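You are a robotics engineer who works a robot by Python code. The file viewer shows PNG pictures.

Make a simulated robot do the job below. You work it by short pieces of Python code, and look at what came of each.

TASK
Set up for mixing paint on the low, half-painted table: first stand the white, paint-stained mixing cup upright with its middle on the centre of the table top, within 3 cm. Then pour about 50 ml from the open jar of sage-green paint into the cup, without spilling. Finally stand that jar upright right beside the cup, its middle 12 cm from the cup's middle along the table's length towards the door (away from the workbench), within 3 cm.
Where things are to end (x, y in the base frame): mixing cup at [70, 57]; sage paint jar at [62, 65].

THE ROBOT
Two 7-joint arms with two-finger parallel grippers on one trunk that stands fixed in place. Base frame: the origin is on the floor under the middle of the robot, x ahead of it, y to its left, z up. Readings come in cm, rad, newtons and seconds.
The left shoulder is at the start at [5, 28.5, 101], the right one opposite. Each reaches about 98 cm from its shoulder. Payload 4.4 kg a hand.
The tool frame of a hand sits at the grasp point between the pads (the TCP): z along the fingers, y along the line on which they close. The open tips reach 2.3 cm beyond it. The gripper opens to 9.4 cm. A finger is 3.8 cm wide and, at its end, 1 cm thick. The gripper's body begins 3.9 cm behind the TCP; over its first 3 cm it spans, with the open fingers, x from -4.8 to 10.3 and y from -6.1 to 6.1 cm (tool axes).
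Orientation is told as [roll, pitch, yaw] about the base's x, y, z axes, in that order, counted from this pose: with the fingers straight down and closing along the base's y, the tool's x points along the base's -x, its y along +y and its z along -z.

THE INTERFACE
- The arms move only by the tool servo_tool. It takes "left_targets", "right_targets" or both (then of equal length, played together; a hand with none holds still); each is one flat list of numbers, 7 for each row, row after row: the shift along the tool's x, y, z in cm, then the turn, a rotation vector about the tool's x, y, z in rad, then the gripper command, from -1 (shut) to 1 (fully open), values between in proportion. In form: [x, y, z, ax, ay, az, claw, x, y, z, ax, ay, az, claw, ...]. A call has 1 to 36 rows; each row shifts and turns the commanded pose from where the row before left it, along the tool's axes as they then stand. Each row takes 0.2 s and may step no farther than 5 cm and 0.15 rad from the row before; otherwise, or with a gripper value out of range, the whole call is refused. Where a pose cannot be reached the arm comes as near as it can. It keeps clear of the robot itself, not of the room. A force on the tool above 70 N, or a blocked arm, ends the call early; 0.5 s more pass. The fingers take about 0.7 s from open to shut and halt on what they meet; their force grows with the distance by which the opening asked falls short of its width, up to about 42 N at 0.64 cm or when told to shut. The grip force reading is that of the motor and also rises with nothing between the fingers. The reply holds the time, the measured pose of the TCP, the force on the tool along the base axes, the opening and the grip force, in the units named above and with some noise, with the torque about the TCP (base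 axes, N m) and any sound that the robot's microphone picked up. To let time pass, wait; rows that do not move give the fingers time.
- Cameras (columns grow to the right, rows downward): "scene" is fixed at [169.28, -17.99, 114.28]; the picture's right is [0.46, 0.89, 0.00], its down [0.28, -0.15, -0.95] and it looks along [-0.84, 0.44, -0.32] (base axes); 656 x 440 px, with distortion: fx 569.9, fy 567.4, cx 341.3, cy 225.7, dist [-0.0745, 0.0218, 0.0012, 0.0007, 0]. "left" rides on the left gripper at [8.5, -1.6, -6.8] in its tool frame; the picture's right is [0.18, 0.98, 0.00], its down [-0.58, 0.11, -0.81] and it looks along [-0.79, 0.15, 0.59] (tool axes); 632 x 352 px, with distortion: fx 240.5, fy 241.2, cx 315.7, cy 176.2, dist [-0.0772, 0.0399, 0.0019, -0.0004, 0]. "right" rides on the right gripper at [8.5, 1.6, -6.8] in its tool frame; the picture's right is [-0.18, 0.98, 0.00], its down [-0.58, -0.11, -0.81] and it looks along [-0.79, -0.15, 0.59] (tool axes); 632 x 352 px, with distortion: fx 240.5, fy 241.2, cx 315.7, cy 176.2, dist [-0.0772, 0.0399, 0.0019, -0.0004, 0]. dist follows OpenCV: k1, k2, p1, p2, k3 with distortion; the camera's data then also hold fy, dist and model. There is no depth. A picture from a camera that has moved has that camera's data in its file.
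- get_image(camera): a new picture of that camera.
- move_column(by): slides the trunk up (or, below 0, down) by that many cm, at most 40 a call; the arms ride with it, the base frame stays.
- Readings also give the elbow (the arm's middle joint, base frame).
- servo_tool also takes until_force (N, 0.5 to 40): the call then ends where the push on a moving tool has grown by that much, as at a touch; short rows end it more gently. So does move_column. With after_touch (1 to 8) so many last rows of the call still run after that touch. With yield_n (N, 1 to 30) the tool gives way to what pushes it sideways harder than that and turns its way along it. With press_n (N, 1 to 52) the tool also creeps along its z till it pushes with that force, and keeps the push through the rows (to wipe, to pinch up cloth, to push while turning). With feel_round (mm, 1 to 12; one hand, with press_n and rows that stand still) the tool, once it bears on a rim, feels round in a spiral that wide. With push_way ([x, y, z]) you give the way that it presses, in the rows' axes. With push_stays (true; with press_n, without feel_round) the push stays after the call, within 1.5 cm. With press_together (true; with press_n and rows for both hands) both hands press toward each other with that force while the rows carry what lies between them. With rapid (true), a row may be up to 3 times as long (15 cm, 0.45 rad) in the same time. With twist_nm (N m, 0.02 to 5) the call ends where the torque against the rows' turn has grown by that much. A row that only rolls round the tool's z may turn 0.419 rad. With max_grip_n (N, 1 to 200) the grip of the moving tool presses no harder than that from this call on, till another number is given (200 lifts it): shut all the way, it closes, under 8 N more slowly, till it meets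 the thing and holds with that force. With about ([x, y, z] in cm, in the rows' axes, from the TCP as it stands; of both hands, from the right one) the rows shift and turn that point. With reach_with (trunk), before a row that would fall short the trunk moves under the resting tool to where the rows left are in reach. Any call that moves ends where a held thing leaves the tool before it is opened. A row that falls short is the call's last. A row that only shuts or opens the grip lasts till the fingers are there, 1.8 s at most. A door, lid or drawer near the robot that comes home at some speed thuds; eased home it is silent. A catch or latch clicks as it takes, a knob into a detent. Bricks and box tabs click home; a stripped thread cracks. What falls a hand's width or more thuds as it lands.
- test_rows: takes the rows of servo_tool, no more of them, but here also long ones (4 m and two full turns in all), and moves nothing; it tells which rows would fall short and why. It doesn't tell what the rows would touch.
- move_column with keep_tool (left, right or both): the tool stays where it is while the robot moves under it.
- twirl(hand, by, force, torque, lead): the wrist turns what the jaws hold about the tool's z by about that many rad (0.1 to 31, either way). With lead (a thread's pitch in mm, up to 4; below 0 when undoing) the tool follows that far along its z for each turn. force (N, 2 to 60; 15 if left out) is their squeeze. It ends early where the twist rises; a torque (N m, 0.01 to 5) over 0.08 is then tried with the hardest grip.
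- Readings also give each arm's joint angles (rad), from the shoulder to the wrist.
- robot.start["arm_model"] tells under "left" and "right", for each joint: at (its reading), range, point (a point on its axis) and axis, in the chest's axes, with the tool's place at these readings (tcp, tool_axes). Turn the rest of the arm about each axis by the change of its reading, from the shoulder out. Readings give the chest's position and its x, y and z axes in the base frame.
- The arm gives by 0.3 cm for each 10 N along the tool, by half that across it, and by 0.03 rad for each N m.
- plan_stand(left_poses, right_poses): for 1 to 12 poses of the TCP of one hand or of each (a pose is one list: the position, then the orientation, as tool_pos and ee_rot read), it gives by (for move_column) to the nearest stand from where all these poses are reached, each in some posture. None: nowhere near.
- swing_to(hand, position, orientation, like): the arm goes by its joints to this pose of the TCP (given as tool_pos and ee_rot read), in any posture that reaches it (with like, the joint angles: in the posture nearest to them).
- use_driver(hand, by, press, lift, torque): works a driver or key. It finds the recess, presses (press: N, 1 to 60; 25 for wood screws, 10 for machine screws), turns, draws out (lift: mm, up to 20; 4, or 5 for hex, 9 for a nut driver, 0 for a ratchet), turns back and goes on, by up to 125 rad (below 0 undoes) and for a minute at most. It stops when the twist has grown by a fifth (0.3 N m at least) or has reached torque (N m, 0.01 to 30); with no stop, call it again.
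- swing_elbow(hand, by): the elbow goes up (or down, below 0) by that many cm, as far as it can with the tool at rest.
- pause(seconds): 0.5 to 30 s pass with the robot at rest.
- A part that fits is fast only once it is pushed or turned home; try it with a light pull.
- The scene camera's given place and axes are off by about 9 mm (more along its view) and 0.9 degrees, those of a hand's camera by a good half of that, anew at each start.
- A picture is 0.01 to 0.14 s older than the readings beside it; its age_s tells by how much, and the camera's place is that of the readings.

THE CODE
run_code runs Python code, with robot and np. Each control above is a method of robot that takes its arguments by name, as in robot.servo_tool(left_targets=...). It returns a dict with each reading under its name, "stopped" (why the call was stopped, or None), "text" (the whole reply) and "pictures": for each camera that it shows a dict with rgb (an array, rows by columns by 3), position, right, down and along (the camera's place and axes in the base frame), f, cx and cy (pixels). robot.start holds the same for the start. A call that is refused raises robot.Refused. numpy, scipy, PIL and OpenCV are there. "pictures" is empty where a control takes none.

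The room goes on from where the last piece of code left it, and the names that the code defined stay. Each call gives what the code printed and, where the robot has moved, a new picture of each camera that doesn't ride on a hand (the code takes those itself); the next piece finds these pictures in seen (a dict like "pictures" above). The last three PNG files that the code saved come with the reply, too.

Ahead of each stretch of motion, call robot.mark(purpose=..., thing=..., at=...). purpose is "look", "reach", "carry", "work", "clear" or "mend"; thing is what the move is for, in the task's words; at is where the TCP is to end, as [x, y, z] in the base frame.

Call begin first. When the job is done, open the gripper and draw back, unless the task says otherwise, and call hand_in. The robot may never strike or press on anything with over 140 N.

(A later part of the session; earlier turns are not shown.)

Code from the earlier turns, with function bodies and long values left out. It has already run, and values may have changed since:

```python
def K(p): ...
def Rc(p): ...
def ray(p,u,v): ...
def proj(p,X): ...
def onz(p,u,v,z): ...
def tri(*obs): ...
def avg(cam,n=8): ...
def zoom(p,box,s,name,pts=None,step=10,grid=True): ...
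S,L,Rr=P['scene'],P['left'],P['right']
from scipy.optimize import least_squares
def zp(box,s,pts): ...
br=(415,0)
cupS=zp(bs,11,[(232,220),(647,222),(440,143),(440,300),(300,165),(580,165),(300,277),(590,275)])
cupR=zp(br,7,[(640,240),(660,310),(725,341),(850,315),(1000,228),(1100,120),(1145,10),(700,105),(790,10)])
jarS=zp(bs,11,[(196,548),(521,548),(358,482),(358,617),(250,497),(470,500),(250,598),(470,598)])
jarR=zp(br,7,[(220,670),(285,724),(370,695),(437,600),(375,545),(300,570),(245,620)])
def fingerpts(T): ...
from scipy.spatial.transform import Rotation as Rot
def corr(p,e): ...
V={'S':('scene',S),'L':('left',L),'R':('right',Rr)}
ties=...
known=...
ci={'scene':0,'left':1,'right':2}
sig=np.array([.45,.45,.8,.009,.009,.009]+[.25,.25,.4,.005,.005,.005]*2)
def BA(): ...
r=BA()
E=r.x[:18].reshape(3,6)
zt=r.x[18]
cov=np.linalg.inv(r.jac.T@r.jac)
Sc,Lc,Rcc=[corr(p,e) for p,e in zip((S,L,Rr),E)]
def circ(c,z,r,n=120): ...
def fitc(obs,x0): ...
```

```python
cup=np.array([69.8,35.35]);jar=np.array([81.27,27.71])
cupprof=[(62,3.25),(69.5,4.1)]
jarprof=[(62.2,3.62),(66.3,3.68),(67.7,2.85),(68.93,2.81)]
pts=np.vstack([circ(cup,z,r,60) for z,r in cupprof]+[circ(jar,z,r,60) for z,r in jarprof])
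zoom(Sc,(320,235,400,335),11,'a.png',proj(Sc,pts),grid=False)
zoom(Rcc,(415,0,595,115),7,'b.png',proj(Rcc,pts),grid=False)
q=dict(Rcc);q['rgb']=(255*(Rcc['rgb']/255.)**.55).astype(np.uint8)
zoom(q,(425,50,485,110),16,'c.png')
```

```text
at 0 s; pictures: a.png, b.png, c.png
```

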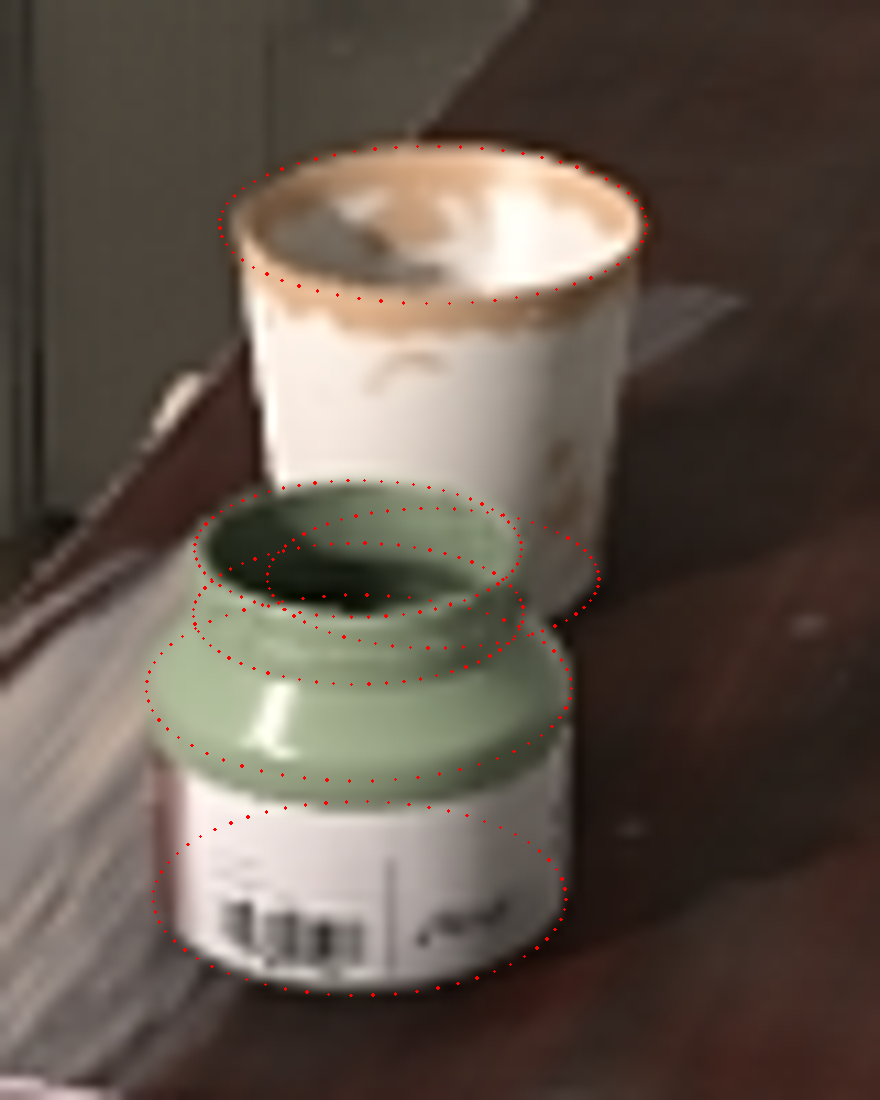

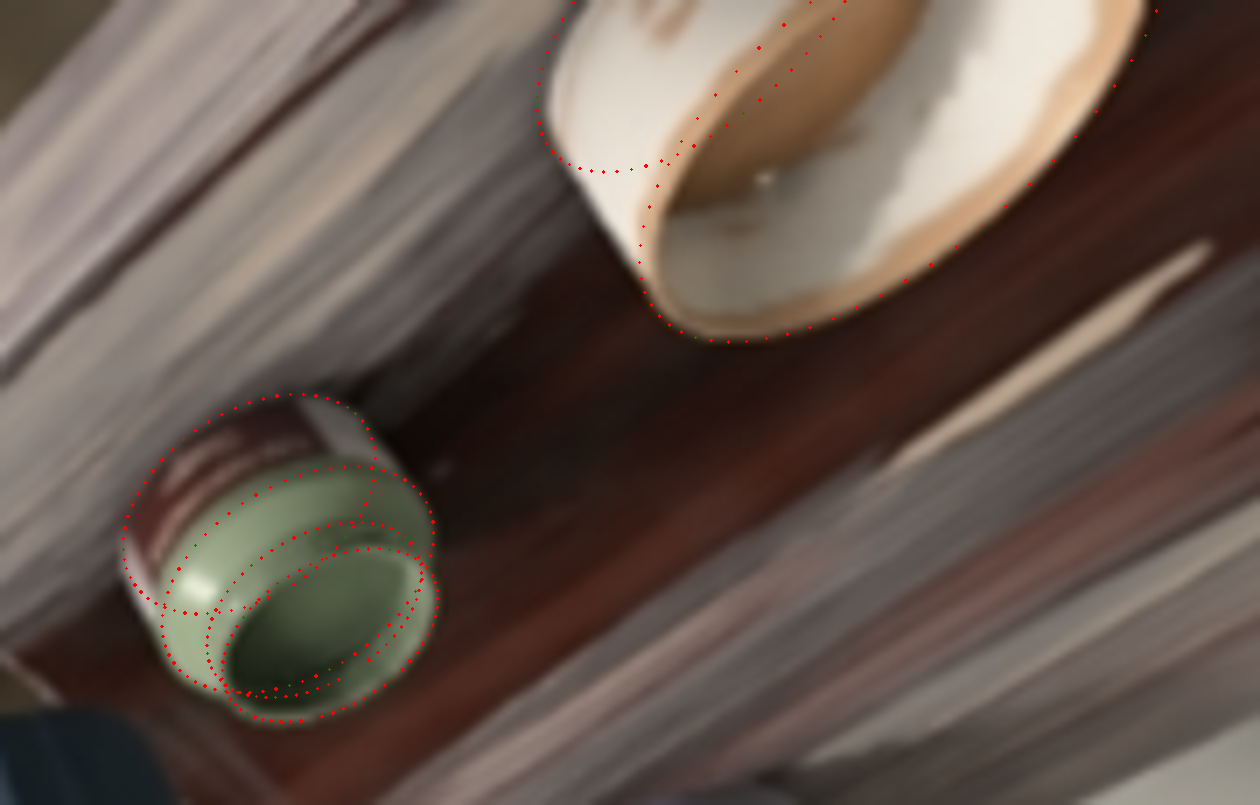

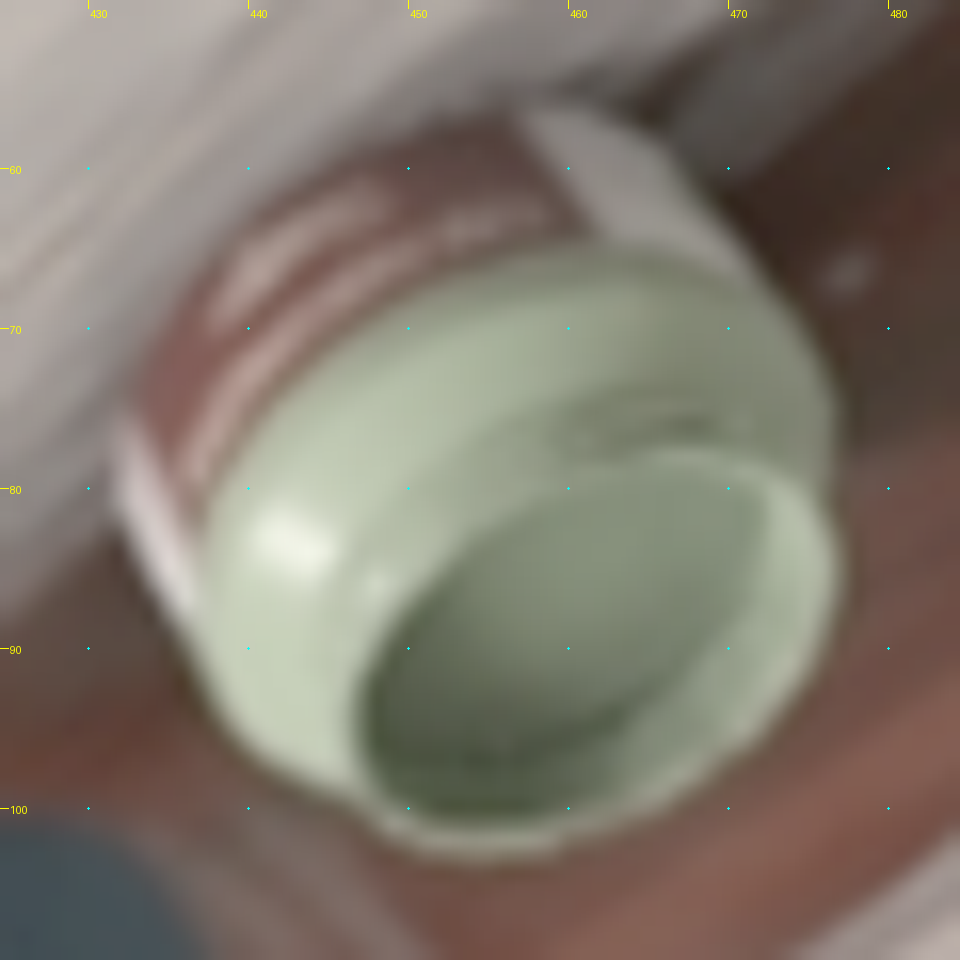

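```python
AM=robot.start['arm_model']['left']
def fk(q,chest=np.array([0,0,101.])):
    R=np.eye(3);t=np.zeros(3);pts=[]
    for i in range(7):
        p=np.array(AM['point'][i]);a=np.array(AM['axis'][i]);a=a/np.linalg.norm(a)
        pts.append(R@p+t+chest)
        Ri=Rot.from_rotvec(a*(q[i]-AM['at'][i])).as_matrix()
        t=t+R@(p-Ri@p);R=R@Ri
    return R@np.array(AM['tcp'])+t+chest,R@np.array(AM['tool_axes']).T,np.array(pts)
R0=np.diag([-1.,1,-1])
def rpy2R(e): return Rot.from_euler('xyz',e).as_matrix()@R0
def R2rpy(R): return Rot.from_matrix(R@R0.T).as_euler('xyz')
def HP(h,p):
    h,p=np.radians([h,p]);f=np.array([np.cos(h),np.sin(h),0]);u=np.array([0,0,1.])
    z=f*np.cos(p)-u*np.sin(p);x=f*np.sin(p)+u*np.cos(p);return np.c_[x,np.cross(z,x),z]
def hv(h): return np.array([np.cos(np.radians(h)),np.sin(np.radians(h)),0])
lo,hi=np.array(AM['range']).T
def ik(p,R,q0,w=.3):
    def res(q):
        a,B,_=fk(q);return np.r_[a-p,30*Rot.from_matrix(B@R.T).as_rotvec(),w*(q-q0)]
    r=least_squares(res,np.clip(q0,lo+1e-3,hi-1e-3),bounds=(lo,hi));return r.x,np.linalg.norm(r.fun[:6])
def rows(p,R,poses):
    out=[]
    for p2,R2,g in poses:
        out+=list(R.T@(p2-p))+list(Rot.from_matrix(R.T@R2).as_rotvec())+[g];p,R=p2,R2
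    return [float(x) for x in out]
def sm(t): t=np.clip(t,0,1);return t*t*(3-2*t)
def trap(n,a=.25):
    t=(np.arange(n)+.5)/n;v=np.minimum(1,np.minimum(t,1-t)/a);return np.cumsum(v)/v.sum()
def bez(Ps,t):
    Ps=[np.array(p,float) for p in Ps]
    while len(Ps)>1: Ps=[a+(b-a)*t for a,b in zip(Ps,Ps[1:])]
    return Ps[0]
p0=np.array([42.12,51.07,94.25]);q0=np.array(AM['at'])
for h0 in (180,-180):
  for h in (-30,0,20):
    g=np.r_[cup,67.3]-1.3*hv(h); pre=g-9*HP(h,30)[:,2]
    poses=[(bez([p0,p0+[12,-4,0],pre+[-2,0,10],pre],t),HP(h0+(h-h0)*t,90-60*sm((t-.35)/.65)),1) for t in trap(30,.15)]
    q=q0.copy();em=0
    for p,R,_ in poses: q,e=ik(p,R,q);em=max(em,e)
    print(h0,h,q,round(em,2),fk(q)[2][3])
    print(robot.test_rows(left_targets=rows(p0,R0,poses))['text'])
```

```text
180 -30 [ 0.992  1.243 -1.404  1.842  0.869 -0.229 -2.684] 0.0 [18.048 67.638 92.859]
every row is in reach
180 0 [ 0.949  1.111 -1.387  2.014  0.085 -0.904 -1.705] 0.0 [21.796 65.264 89.398]
every row is in reach
180 20 [ 1.178  0.937 -1.647  1.992  0.108 -1.352 -1.4  ] 0.0 [29.387 61.177 90.716]
every row is in reach
-180 -30 [ 0.162  0.728 -0.12   1.842  1.059 -0.837  2.823] 0.0 [12.055 56.265 70.217]
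every row is in reach
-180 0 [ 0.133  0.032  0.154  2.014  0.158 -1.112  3.002] 0.0 [12.51  30.167 59.659]
every row is in reach
-180 20 [ 0.209 -0.401  0.285  1.994 -0.366 -1.002  3.002] 0.64 [14.934 12.603 63.358]
left hand would fall short: row 26, 27, 28, 29, 30 (row 26: the arm would meet the robot's body; short by 1.4 cm and 0.157 rad; another posture of the arm reaches the last pose; with reach_with the robot looks for a place from which the rows are in reach)
at 0 s; pictures: scene
```

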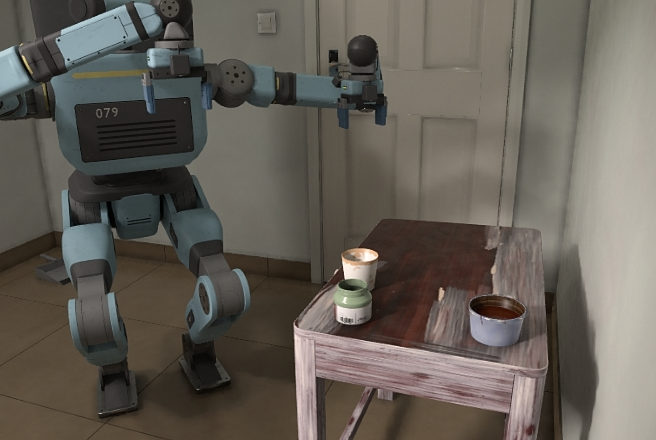

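```python
cupT=np.array([70.3,56.85]);jarT=np.array([61.7,65.2])
def jarvol(th,Rb=3.5,Rn=2.62,hb=.3,h1=4.3,h2=5.7,H=6.9,head=0):
    h=np.linspace(hb,H,400);r=np.interp(h,[hb,h1,h2,H],[Rb,Rb,Rn,Rn]);t=np.radians(th)
    x0=Rn-((H-h)*np.cos(t)+head)/np.sin(t);c=np.clip(x0/r,-1,1)
    A=r*r*(np.arccos(c)-c*np.sqrt(1-c*c));return float(np.sum((A[1:]+A[:-1])/2*np.diff(h)))
print([(t,round(jarvol(t))) for t in range(20,91,5)])
def pourpose(lip,h,th,off=1.0,dh=3.4,rl=2.8,pg=30):
    t=np.radians(th);f=hv(h);u=np.array([0,0,1.]);a=off+rl
    return np.array(lip)-(f*(a*np.cos(t)+dh*np.sin(t))+u*(-a*np.sin(t)+dh*np.cos(t))),HP(h,pg+th)
for hp in (0,20,35):
    h=5;g=np.r_[cup,67.3]-1.3*hv(h); pre=g-9*HP(h,30)[:,2]
    key=[(bez([p0,p0+[12,-4,0],pre+[-2,0,10],pre],t),HP(180+(h-180)*t,90-60*sm((t-.35)/.65)),1) for t in trap(8,.15)]
    key+=[(g,HP(h,30),1),(np.r_[cupT,67.3]-1.3*hv(15),HP(15,30),1),(np.r_[cupT,72]-11*hv(15),HP(15,30),1),(np.r_[jar,71]-10*hv(0),HP(0,30),1),(np.r_[jar,65.5]-hv(0),HP(0,30),1)]
    lip=np.r_[cupT,74]-1.5*hv(hp)
    key+=[(*pourpose(lip,hp,th),1) for th in (20,45,60,75,45,20)]
    key+=[(np.r_[jarT,65.5]-hv(25),HP(25,30),1)]
    q=q0.copy()
    for i,(p,R,_) in enumerate(key):
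        q,e=ik(p,R,q)
        if i>6 and hp==20: print(p,q,round(e,2),fk(q)[2][3])
    print(hp,robot.test_rows(left_targets=rows(p0,R0,key))['text'])
```

```text
[(20, 200), (25, 192), (30, 182), (35, 171), (40, 157), (45, 142), (50, 123), (55, 105), (60, 87), (65, 71), (70, 57), (75, 44), (80, 32), (85, 22), (90, 13)]
0 every row is in reach
[60.74  34.557 71.8  ] [ 0.996  1.073 -1.442  2.02   0.069 -1.023 -1.629] 0.0 [23.418 64.469 89.37 ]
[68.505 35.237 67.3  ] [ 1.003  0.937 -1.449  1.738  0.065 -0.878 -1.644] 0.0 [27.448 61.167 86.955]
[69.044 56.514 67.3  ] [ 0.998  1.152 -1.431  1.541  0.135 -0.622 -1.625] 0.0 [21.034 66.063 90.986]
[59.675 54.003 72.   ] [ 0.976  1.358 -1.429  1.898  0.106 -0.769 -1.562] 0.0 [14.109 69.136 95.168]
[71.27 27.71 71.  ] [ 1.107  0.816 -1.48   1.717  0.159 -0.913 -1.731] 0.0 [32.119 57.72  87.619]
[80.27 27.71 65.5 ] [ 1.103  0.632 -1.492  1.326  0.158 -0.706 -1.755] 0.0 [36.371 51.69  85.303]
[64.442 54.718 72.105] [ 1.176  1.233 -1.478  1.704  0.753 -0.911 -2.004] 0.0 [19.643 67.473 95.084]
[64.106 54.596 74.283] [ 1.257  1.161 -1.416  1.549  1.265 -1.244 -2.364] 0.0 [22.732 66.241 95.566]
[64.338 54.68  75.591] [ 1.3    1.083 -1.4    1.392  1.459 -1.481 -2.489] 0.0 [25.742 64.678 95.596]
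[64.88  54.877 76.791] [ 1.336  0.982 -1.4    1.191  1.597 -1.722 -2.586] 0.0 [29.345 62.345 95.51 ]
[64.106 54.596 74.283] [ 1.239  1.16  -1.391  1.549  1.259 -1.252 -2.367] 0.0 [22.687 66.22  95.283]
[64.442 54.718 72.105] [ 1.103  1.23  -1.387  1.704  0.747 -0.929 -2.028] 0.0 [19.354 67.428 94.153]
[60.794 64.777 65.5  ] [ 0.819  1.318 -1.345  1.622  0.019 -0.674 -1.421] 0.01 [14.362 68.678 92.851]
20 every row is in reach
35 every row is in reach
at 0 s; pictures: scene
```

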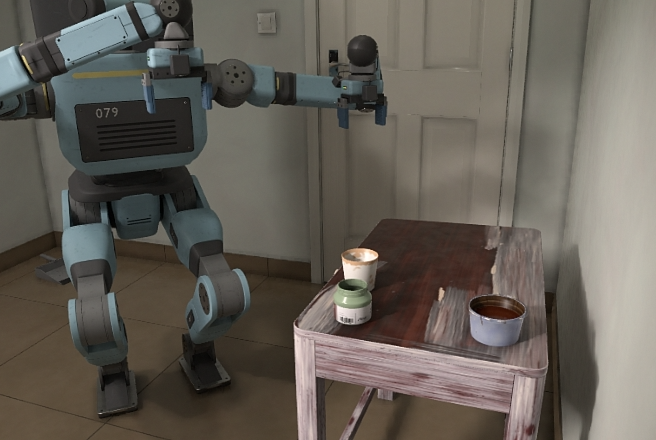

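```python
cur={'p':p0.copy(),'R':R0.copy()}
def show(r):
    print({k:r[k] for k in r if k.startswith('left_') or k in('stopped','clock','chest position')})
    for l in r['text'].split('\n'):
        if not l.startswith(('left_','right_','clock','chest','trunk')): print(l)
def go(poses,quiet=False,**kw):
    r=robot.servo_tool(left_targets=rows(cur['p'],cur['R'],poses),**kw)
    if r['stopped'] is None: cur['p'],cur['R']=np.array(poses[-1][0]),poses[-1][1]
    else: cur['p'],cur['R']=np.array(r['left_tool_pos']),rpy2R(r['left_ee_rot'])
    if not quiet:
        show(r);print('err',np.array(r['left_tool_pos'])-poses[-1][0],Rot.from_matrix(rpy2R(r['left_ee_rot'])@poses[-1][1].T).as_rotvec())
    return r
h=5;g=np.r_[cup,67.3]-1.3*hv(h); pre=g-9*HP(h,30)[:,2]
poses=[(bez([p0,p0+[8,-8,-2],pre-8*HP(h,30)[:,2]+[0,0,2],pre],t),HP(180+(h-180)*t,90-60*sm((t-.3)/.7)),1) for t in trap(32,.15)]
print(robot.test_rows(left_targets=rows(p0,R0,poses))['text'])
robot.mark(purpose='reach',thing='mixing cup',at=[float(x) for x in g])
r=go(poses)
L1=avg('left');S1=avg('scene');T1=(np.array(r['left_tool_pos']),rpy2R(r['left_ee_rot']))
L1c=corr(L1,E[1])
zoom(L1c,(0,0,632,352),2,'a.png',proj(L1c,pts),grid=False)
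```

```text
every row is in reach
{'stopped': None, 'clock': 6.8, 'left_tool_pos': [60.68, 34.61, 71.75], 'left_ee_rot': [-0.002, 1.049, -3.055], 'left_contact_force': [0.7, -0.4, 0.7], 'left_wrist_torque': [0.04, -0.03, -0.05], 'left_finger_gap': 9.38, 'left_grasp_force': 0.1, 'left_joint angles': [1.204, 1.073, -1.693, 2.018, 0.063, -1.016, -1.506], 'left_elbow': [25.2, 64.48, 92.96], 'chest position': [-0.05, 0.05, 101.04]}
left joints allow a turn about the tool's z of: [1.92, -6.109]
err [-0.06   0.053 -0.05 ] [ 0.001 -0.002  0.001]
at 7 s; pictures: scene, a.png
```

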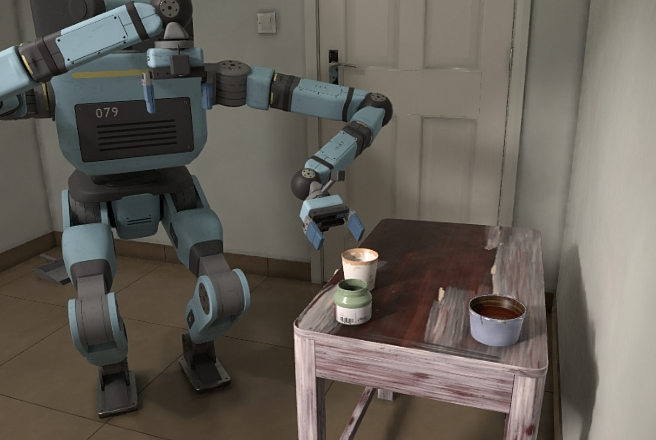

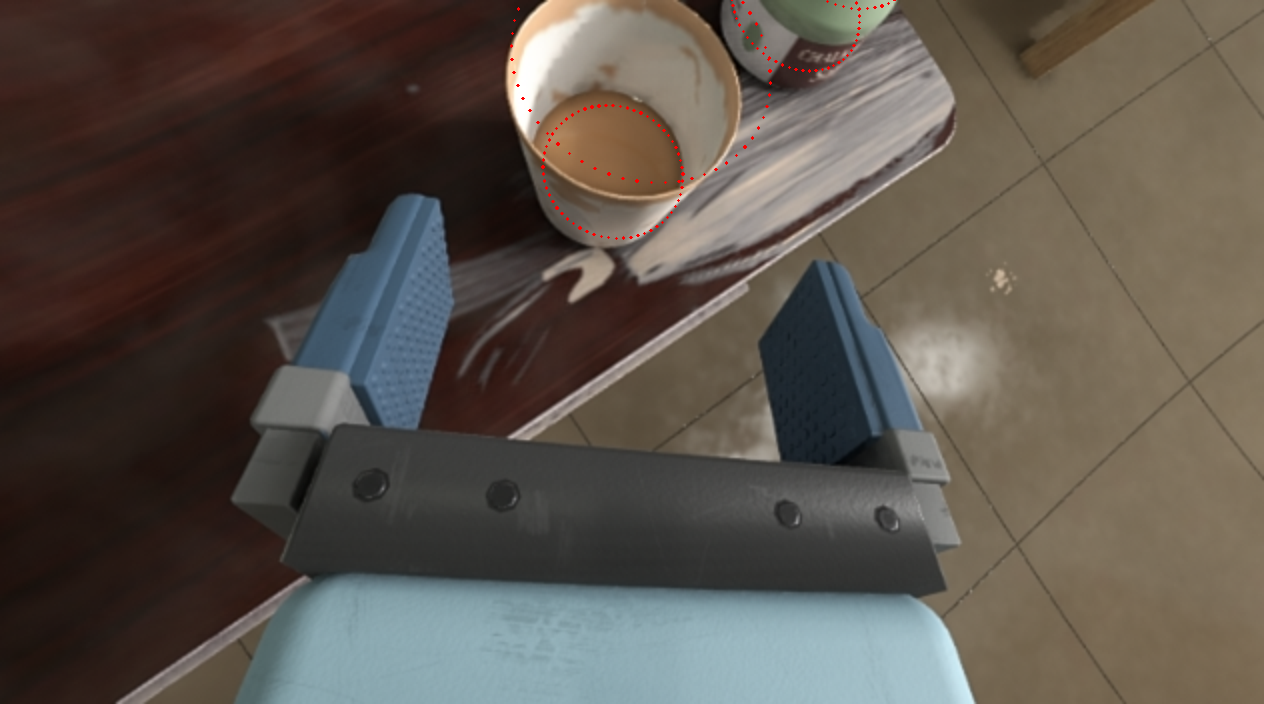

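```python
zoom(L1,(120,0,400,210),5,'a.png',step=20)
def tipsT(T,gap=9.38): return [T[0]+T[1]@np.array([dx,s*(gap/2+dy),2.3]) for s in(-1,1) for dy in(0,1) for dx in(-1.7,1.7)]
zoom(corr(S1,E[0]),(295,195,385,275),12,'b.png',proj(Sc,tipsT((pre,HP(5,30)))))
zoom(L1,(350,0,632,210),5,'c.png',step=20)
```

```text
at 7 s; pictures: a.png, b.png, c.png
```

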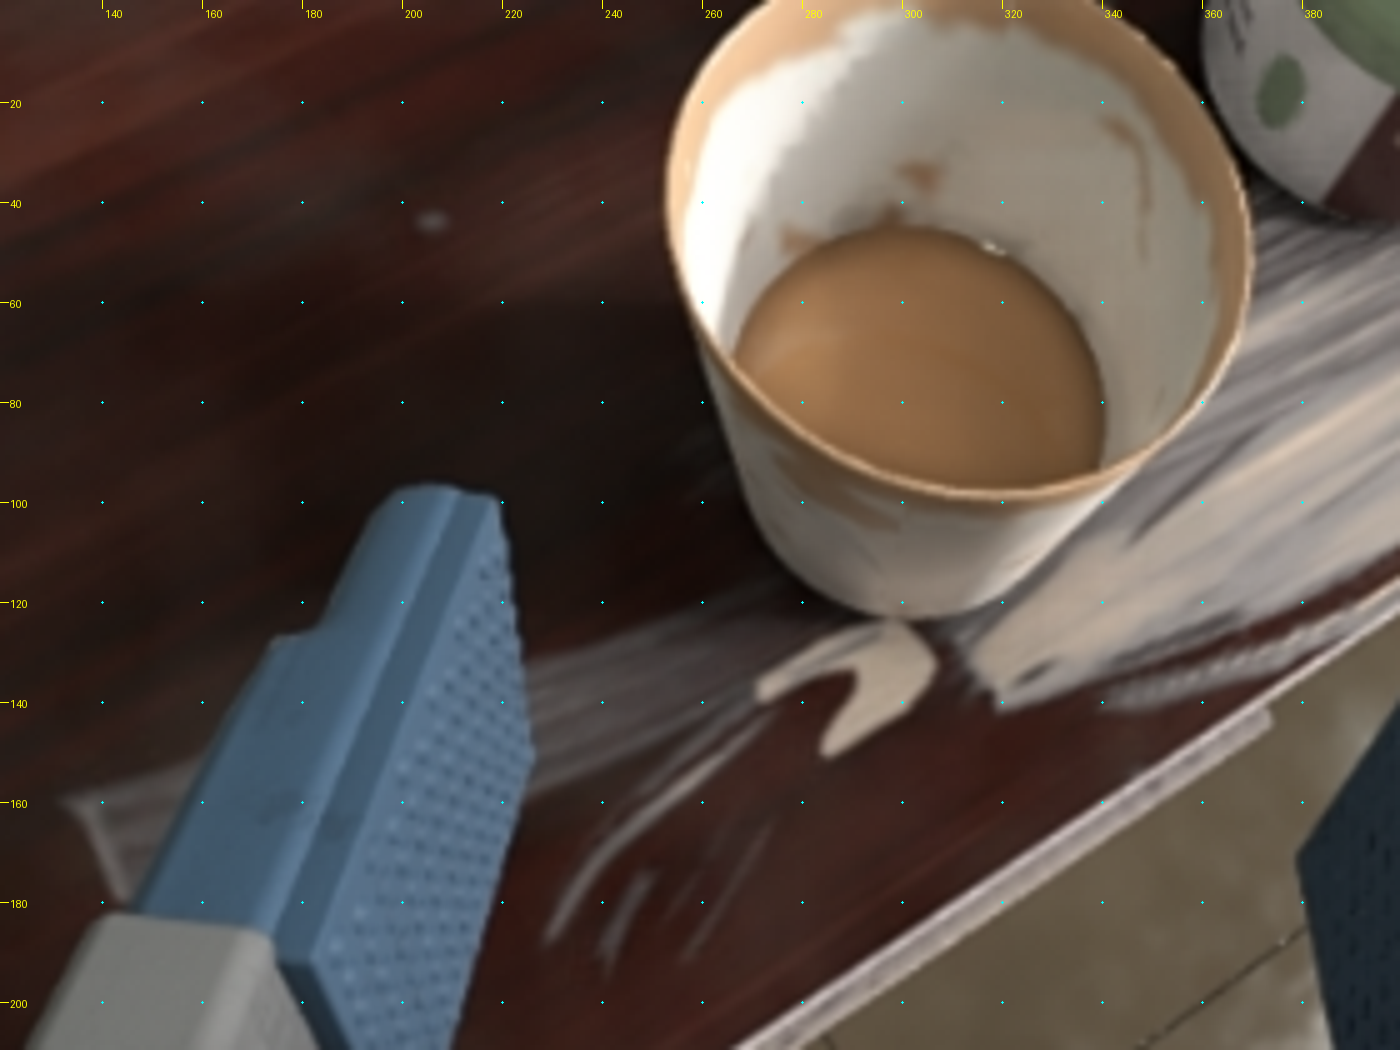

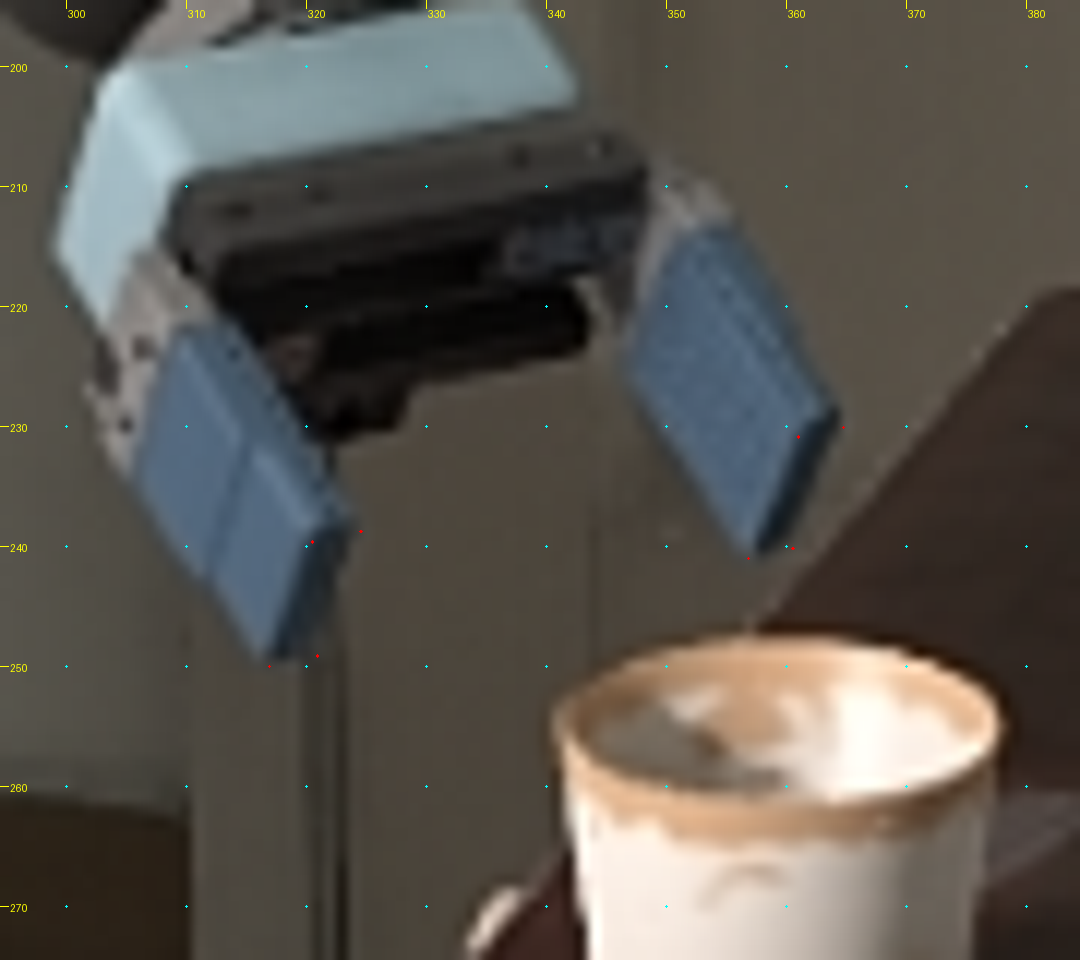

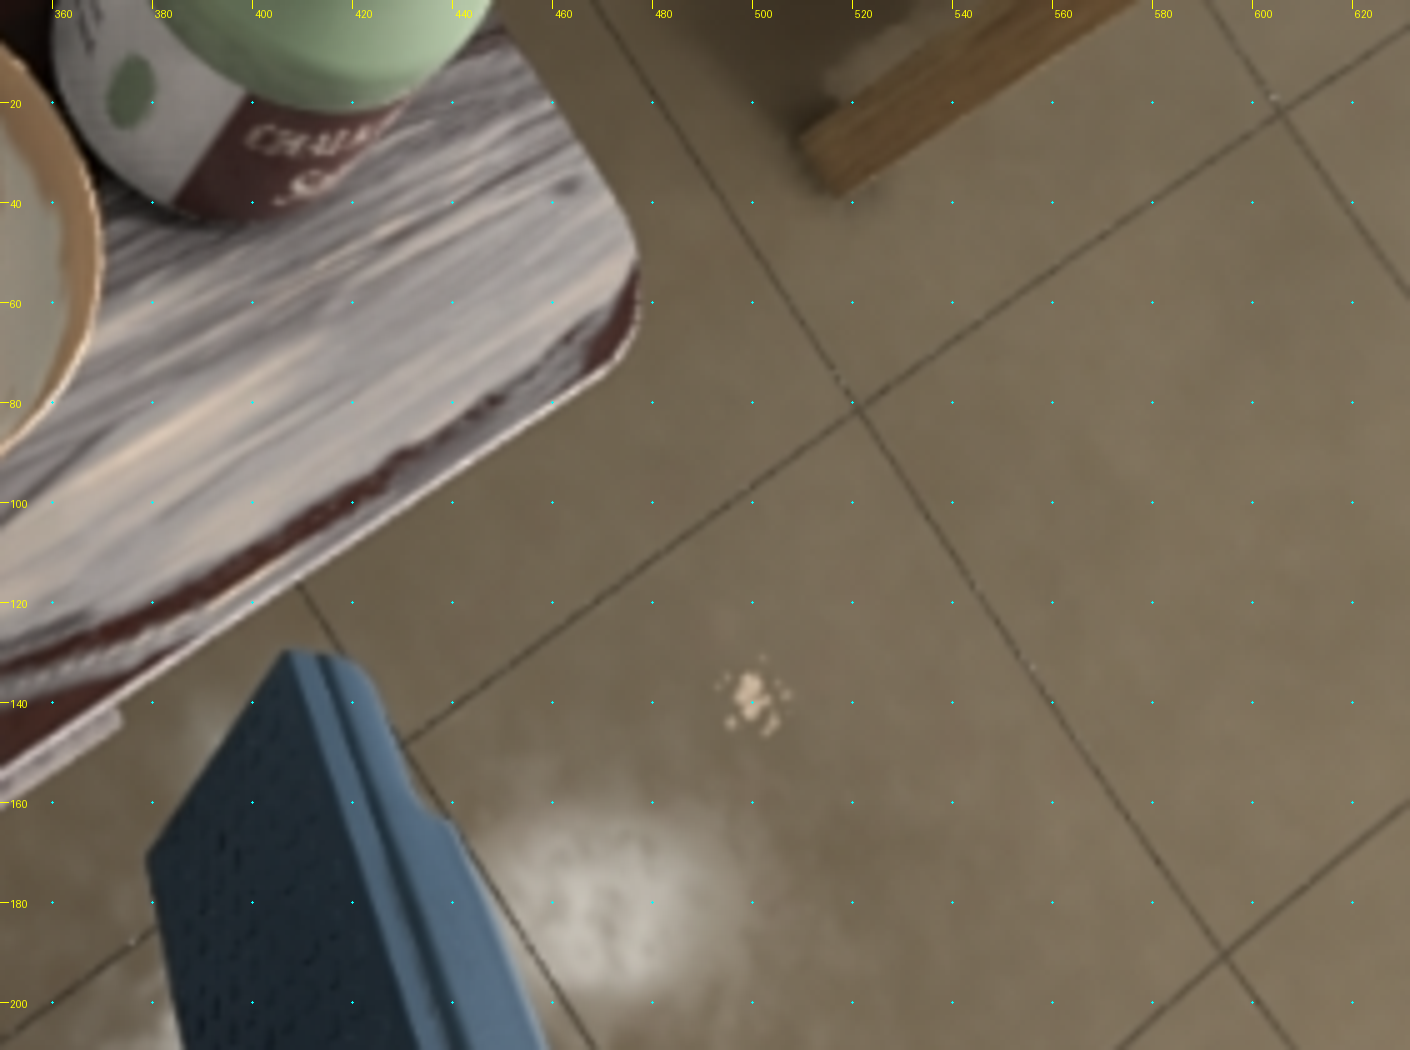

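```python
V['L1']=('left',L1)
ties[1][1]['L1']=(205.8,43.8);ties[5][1]['L1']=(131.5,159.6);ties[11][1]['L1']=(521.5,81.3)
ties+=[('t',{'L':(237,79.6),'L1':(228.8,188.4)}),('t',{'L':(217,95.5),'L1':(284.2,150.6)}),('t',{'L':(224.5,100.3),'L1':(271,138.5)}),('0',{'L':(42,49),'R':(222,72.5),'L1':(499.8,138.8)})]
R1=HP(5,30)
known+=[('S',pre+R1@[0,-5.15,2.3],(360.6,234.7)),('S',pre+R1@[0,5.15,2.3],(319.6,243.8))]
padpx=[([1.9,-4.69,2.3],(218.8,98.7)),([-1.9,-4.69,2.3],(226.6,151)),([1.9,4.69,2.3],(406.4,129.4)),([-1.9,4.69,2.3],(378.7,171))]
Ltool=dict(L);Ltool['position']=np.array([8.5,-1.6,-6.8])
for k in('right','down','along'): Ltool[k]=(R0.T@L[k]+R1.T@L1[k])/2
print(R0.T@(L['position']-p0),R1.T@(L1['position']-pre),Rc(Ltool))
print([proj(Ltool,a)[0]-b for a,b in padpx])
b1=(120,0)
circles={'cuprim':([69.5,35.5,69.4,4.0],{'S':cupS,'R':cupR,'L1':zp(b1,5,[(765,0),(695,75),(665,190),(690,310),(770,420),(880,482),(1000,501),(1120,475),(1215,385),(1255,260),(1225,135),(1160,45),(1095,0)])}),
'jarrim':([81.27,27.7,68.9,2.8],{'S':jarS,'R':jarR}),
'cupfill':([69.5,35.5,64,3.3],{'R':zp(br,7,[(680,213),(740,195),(800,166),(860,115),(910,50)]),'L1':zp(b1,5,[(740,340),(780,275),(840,237),(910,225),(1030,272),(1085,340),(1105,420)])})}
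def cres(p,c,pts):
    out=[]
    for uv in pts:
        X=onz(p,*uv,c[2]);d=X[:2]-c[:2];a=np.arctan2(d[1],d[0])
        A=proj(p,[[c[0]+c[3]*np.cos(a+k),c[1]+c[3]*np.sin(a+k),c[2]] for k in(-.02,0,.02)])
        t=A[2]-A[0];t/=np.linalg.norm(t);w=uv-A[1];out.append(t[0]*w[1]-t[1]*w[0])
    return np.array(out)
def BA():
    X0=[tri(*[(corr(V[k][1],E[ci[V[k][0]]]),*uv) for k,uv in o.items()])[0] for t,o in ties]
    nv=len(V);nt=len(ties)
    def un(x): return x[:18].reshape(3,6),x[18],x[19:19+6*nv].reshape(-1,6),x[19+6*nv:19+6*nv+3*nt].reshape(-1,3),x[19+6*nv+3*nt:].reshape(-1,4)
    def res(x):
        E_,zt,D,X,Cs=un(x)
        C={k:corr(p,E_[ci[c]]+d) for (k,(c,p)),d in zip(V.items(),D)}
        r=list(x[:18]/sig)+list((D/[.08,.08,.08,.002,.002,.002]).ravel())
        for (t,o),Xi in zip(ties,X):
            for k,uv in o.items(): r+=list((proj(C[k],Xi)[0]-uv)/.6)
            if t=='t': r.append((Xi[2]-zt)/.05)
            if t=='0': r.append(Xi[2]/.1)
        for k,Xi,uv in known: r+=list((proj(C[k],Xi)[0]-uv)/.6)
        lt=corr(Ltool,E_[1])
        for a,b in padpx: r+=list((proj(lt,a)[0]-b)/1.5)
        for (n,(c0,o)),c in zip(circles.items(),Cs):
            for k,pp in o.items(): r+=list(cres(C[k],c,pp)/.8)
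        return r
    r=least_squares(res,np.r_[E.ravel(),62,np.zeros(6*nv),np.ravel(X0),np.ravel([c[0] for c in circles.values()])],loss='soft_l1',x_scale='jac',max_nfev=40)
    E_,zt,D,X,Cs=un(r.x)
    print(E_,'zt',zt,np.sqrt(np.linalg.inv(r.jac.T@r.jac)[18,18]),dict(zip(circles,Cs)),'rms',np.sqrt(np.mean(r.fun**2)),np.abs(r.fun).max())
    return E_,zt,{k:corr(p,E_[ci[c]]+d) for (k,(c,p)),d in zip(V.items(),D)},dict(zip(circles,Cs)),r
E,zt,C,CS,rr=BA()
print(np.round(rr.fun,1))
```

```text
[ 8.64 -1.76 -6.73] [ 8.548 -1.695 -6.735] [[ 0.184  0.983  0.   ]
 [-0.582  0.109 -0.806]
 [-0.792  0.148  0.592]]
[array([ -1.446, -11.363]), array([-0.149, -4.08 ]), array([ 11.097, -10.727]), array([ 7.201, -4.6  ])]
[[ 0.158 -0.008  0.375  0.007  0.019 -0.004]
 [ 0.148 -0.283 -0.849  0.004 -0.011  0.006]
 [ 0.009 -0.241 -0.306  0.001  0.004  0.005]] zt 61.66789393916105 0.1148336090953739 {'cuprim': array([69.668, 35.634, 69.225,  3.943]), 'jarrim': array([81.102, 27.974, 68.639,  2.829]), 'cupfill': array([69.481, 35.677, 64.678,  3.123])} rms 13.225581344496907 152.00914890244945
[   0.4   -0.     0.5    0.8    2.2   -0.4    0.6   -1.1   -2.1    0.7
   -2.2    1.3    0.    -1.    -0.8    0.1    0.7    1.     0.1   -0.
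    0.     0.1    0.2   -0.1    0.7    0.3    0.1    0.2   -1.6    0.4
    0.    -0.2   -0.1    0.     0.2    0.3    1.     0.2   -0.5    0.3
    0.1   -0.2   -0.1   -0.2    0.     0.1   -0.1   15.9  -14.3   30.6
  -10.4    1.3   -0.     0.1    0.1    0.6    0.1   -0.3    0.3    0.2
    0.6    0.1   -0.3   -0.4    0.3    0.1   -0.6   -0.1    0.1    1.
    0.6   -0.5   -0.1    0.6   -0.1    0.7    0.4    0.4    0.3    0.1
   -0.1   -0.1    0.     0.1   -0.    -0.1    0.4    0.1    0.     0.1
   -0.4    0.1    0.3    0.6   -0.1   -0.1   -0.4   -0.5    0.5    1.
   -0.8    0.    -0.    -0.    -0.    -0.4    0.5   -0.2    1.7 -152.
  110.5    0.    -0.6    0.1   -0.2   -0.    -0.1   -0.7    0.7   -0.3
    0.1   -0.2   -0.3    0.4   -0.1    0.1   -0.1   -0.    -0.1   -0.1
   -0.4    0.1   -0.6    0.    -0.2   -0.4   -1.2   -0.6    0.7   -0.1
   -0.2   -0.7   -0.6    0.6    1.6   -0.     0.1   -0.4   -0.1    0.6
   -0.6   -1.1   -1.1   -0.1    0.1    0.7    0.9   -0.1    0.5    0.8
   -0.5   -0.1    1.5    0.2    0.2    0.8    2.6    2.4    0.1    2.7
    3.3   -0.4   -0.1   -0.6   -0.4    0.4    0.    -0.3    0.1   -1.3
   -0.3   -0.1    0.3   -0.6   -0.1   -0.2   -0.2    0.     0.1   -0.2
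   -0.2   -0.     0.3    0.3   -0.    -0.1    0.7   -0.1   -0.6    0.3
   -0.1    0.6    0.4   -0.3   -0.    -0.1   -0.1    0.2   -0.4   -0.3
    0.3]
at 7 s; pictures: none, as the robot has not moved
```

```python
ties[2][1]['L1']=ties[1][1].pop('L1');ties[11][1]['L1']=(594.6,190.6)
print(proj(C['L1'],[90.4,-19.8,0]))
if np.linalg.norm(proj(C['L1'],[90.4,-19.8,0])[0]-ties[11][1]['L1'])>15: ties[11][1]['L1']=(605.7,22.3)
E,zt,C,CS,rr=BA()
c=CS['cuprim']
pts=np.vstack([circ(c,c[2],c[3],60),circ(c,zt,3.1,60),circ(CS['cupfill'],*CS['cupfill'][2:],60)]+[circ(CS['jarrim'],z-62+zt,r,60) for z,r in jarprof])
zoom(C['L1'],(200,0,480,160),5,'a.png',proj(C['L1'],pts),grid=False)
zoom(C['S'],(320,235,400,335),9,'b.png',proj(C['S'],pts),grid=False)
```

```text
[[429.959 148.094]]
[[ 0.165  0.021  0.366  0.007  0.02  -0.004]
 [ 0.147 -0.285 -0.866  0.004 -0.011  0.007]
 [ 0.008 -0.246 -0.349  0.001  0.004  0.005]] zt 61.689439370220164 0.11155677160243341 {'cuprim': array([69.685, 35.655, 69.21 ,  3.954]), 'jarrim': array([81.123, 27.959, 68.638,  2.83 ]), 'cupfill': array([69.506, 35.699, 64.634,  3.135])} rms 24.721170421951925 292.0683834552576
at 7 s; pictures: a.png, b.png
```

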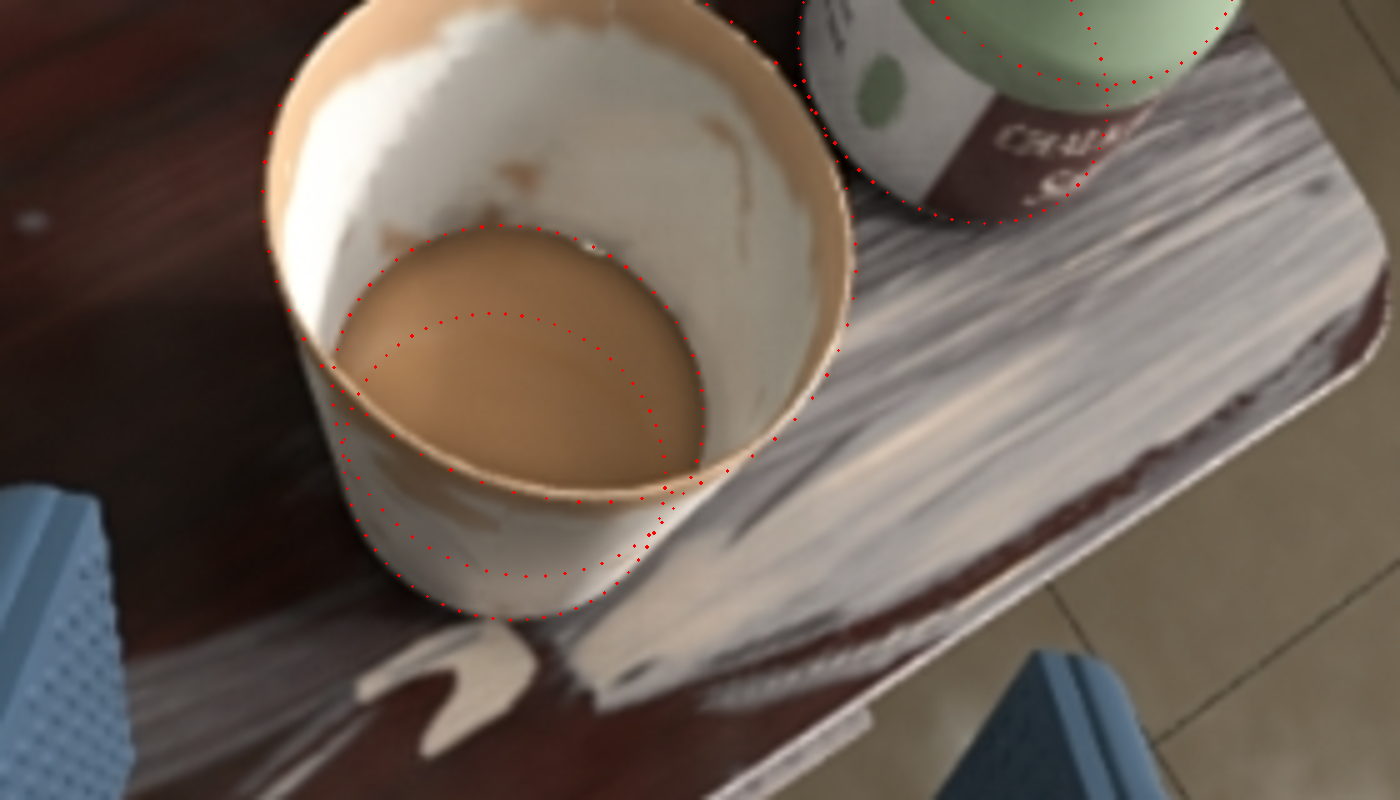

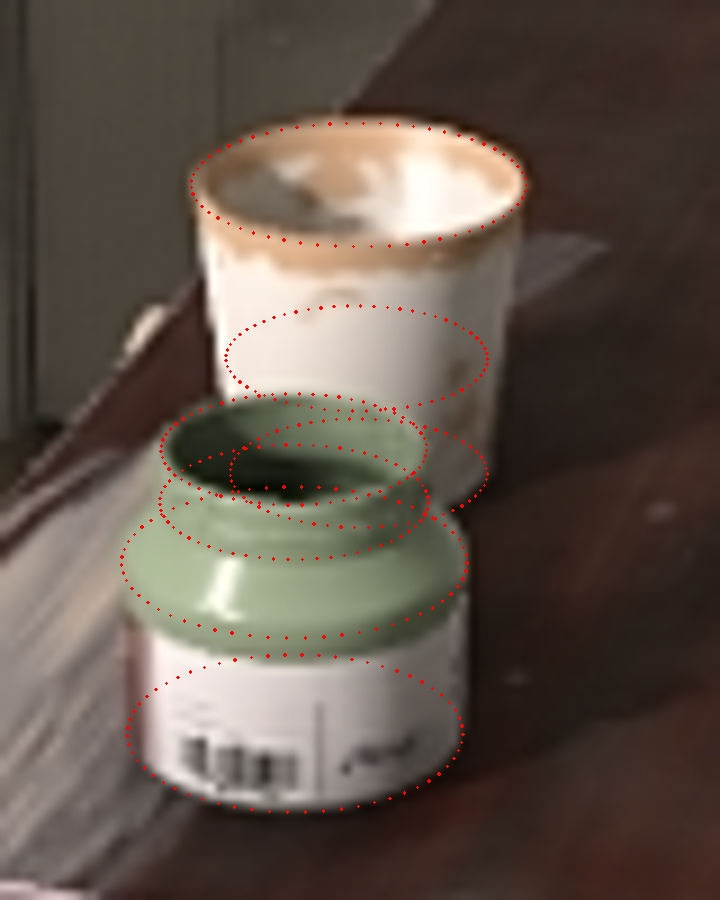

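```python
ties[11][1]['L1']=(430.6,148.3)
cup=np.array([69.68,35.65]);jar=np.array([81.12,27.96]);zt=61.7
g=np.r_[cup,67.0]-1.3*hv(5)
robot.mark(purpose='reach',thing='mixing cup',at=[float(x) for x in g])
a=cur['p'].copy()
r=go([(a+(g-a)*t,R1,1) for t in trap(8,.4)])
L2=avg('left');S2=avg('scene');L2c=corr(L2,E[1])
zoom(L2c,(0,0,632,352),2,'a.png',proj(L2c,pts),grid=False)
zoom(S2,(300,215,400,335),8,'b.png',grid=False)
```

```text
{'stopped': None, 'clock': 8.7, 'left_tool_pos': [68.46, 35.71, 67.1], 'left_ee_rot': [0.0, 1.049, -3.053], 'left_contact_force': [-1.5, -0.1, -0.8], 'left_wrist_torque': [0.0, -0.01, -0.01], 'left_finger_gap': 9.38, 'left_grasp_force': 0.0, 'left_joint angles': [1.171, 0.942, -1.679, 1.735, 0.054, -0.866, -1.499], 'left_elbow': [28.97, 61.25, 90.65], 'chest position': [-0.05, 0.05, 101.04]}
left joints allow a turn about the tool's z of: [2.094, -5.236]
err [0.075 0.173 0.1  ] [ 0.    -0.002  0.001]
at 9 s; pictures: scene, a.png, b.png
```

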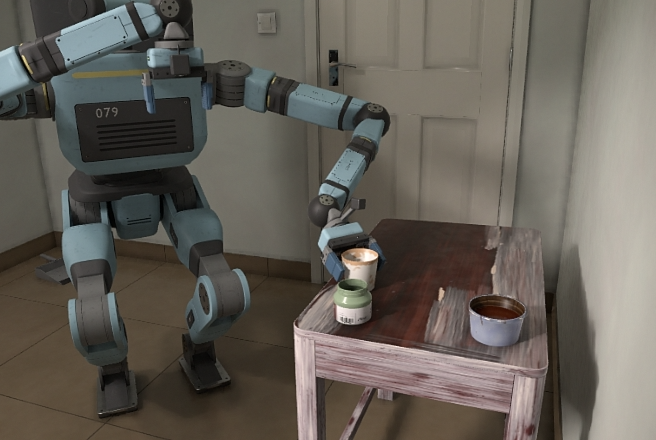

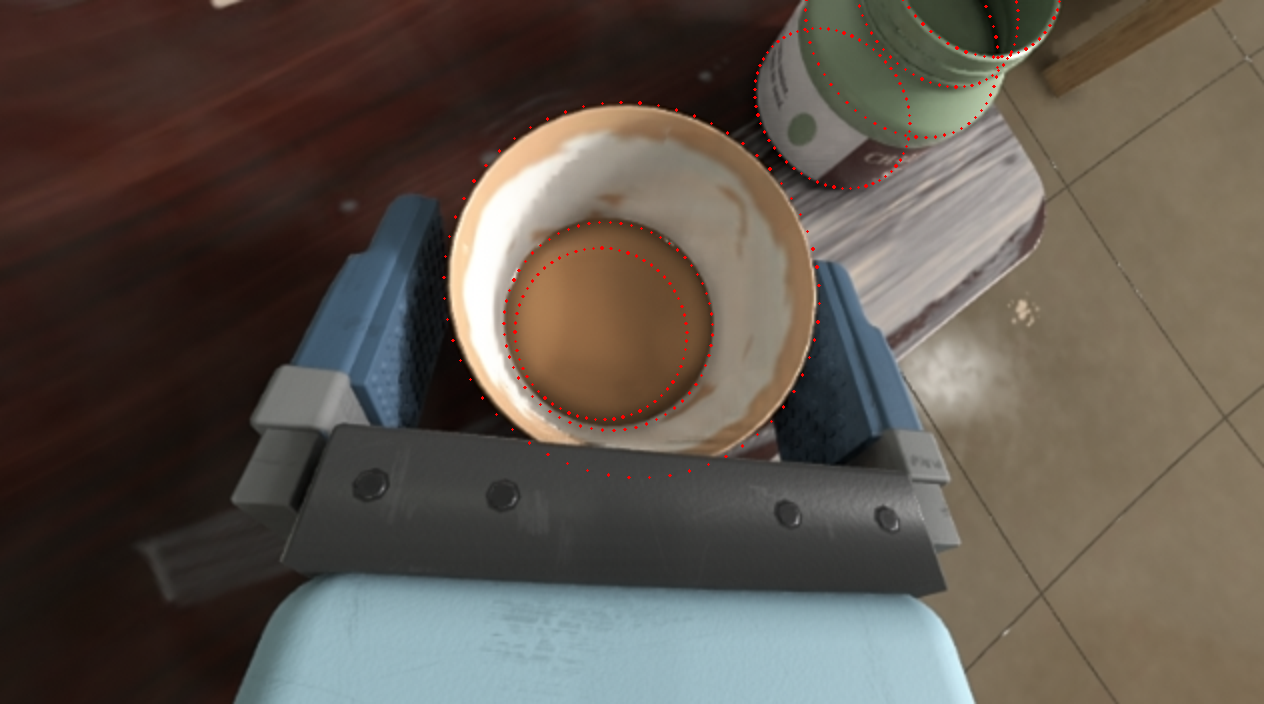

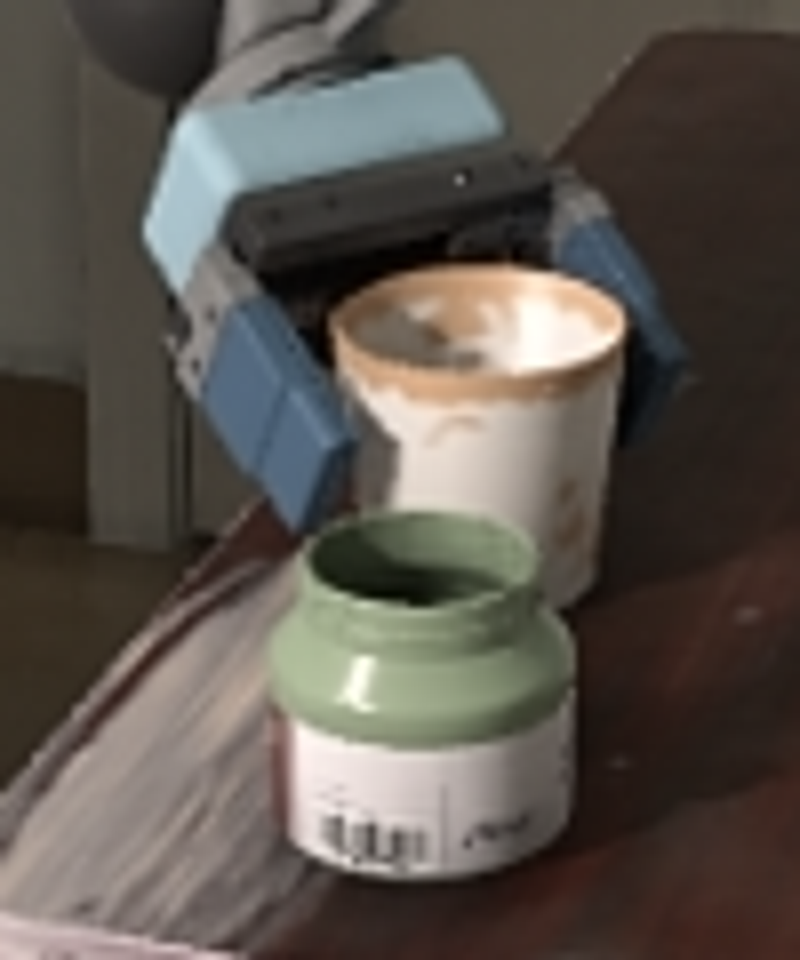

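```python
r=go([(g,R1,-1)],max_grip_n=8)
L3=avg('left');S3=avg('scene');L3c=corr(L3,E[1])
zoom(L3c,(0,0,632,352),2,'a.png',proj(L3c,pts),grid=False)
zoom(S3,(300,215,400,335),8,'b.png',grid=False)
```

```text
{'stopped': None, 'clock': 10.5, 'left_tool_pos': [68.46, 35.71, 67.11], 'left_ee_rot': [-0.002, 1.049, -3.053], 'left_contact_force': [0.4, -0.2, 0.2], 'left_mean force': [0.05, 0.01, 0.04], 'left_wrist_torque': [0.02, 0.01, -0.01], 'left_finger_gap': 7.42, 'left_grasp_force': 5.2, 'left_joint angles': [1.171, 0.942, -1.679, 1.735, 0.054, -0.866, -1.501], 'left_elbow': [28.97, 61.25, 90.65], 'chest position': [-0.05, 0.05, 101.04]}
left joints allow a turn about the tool's z of: [2.094, -5.236]
err [0.075 0.173 0.11 ] [ 0.001 -0.002  0.003]
at 11 s; pictures: scene, a.png, b.png
```

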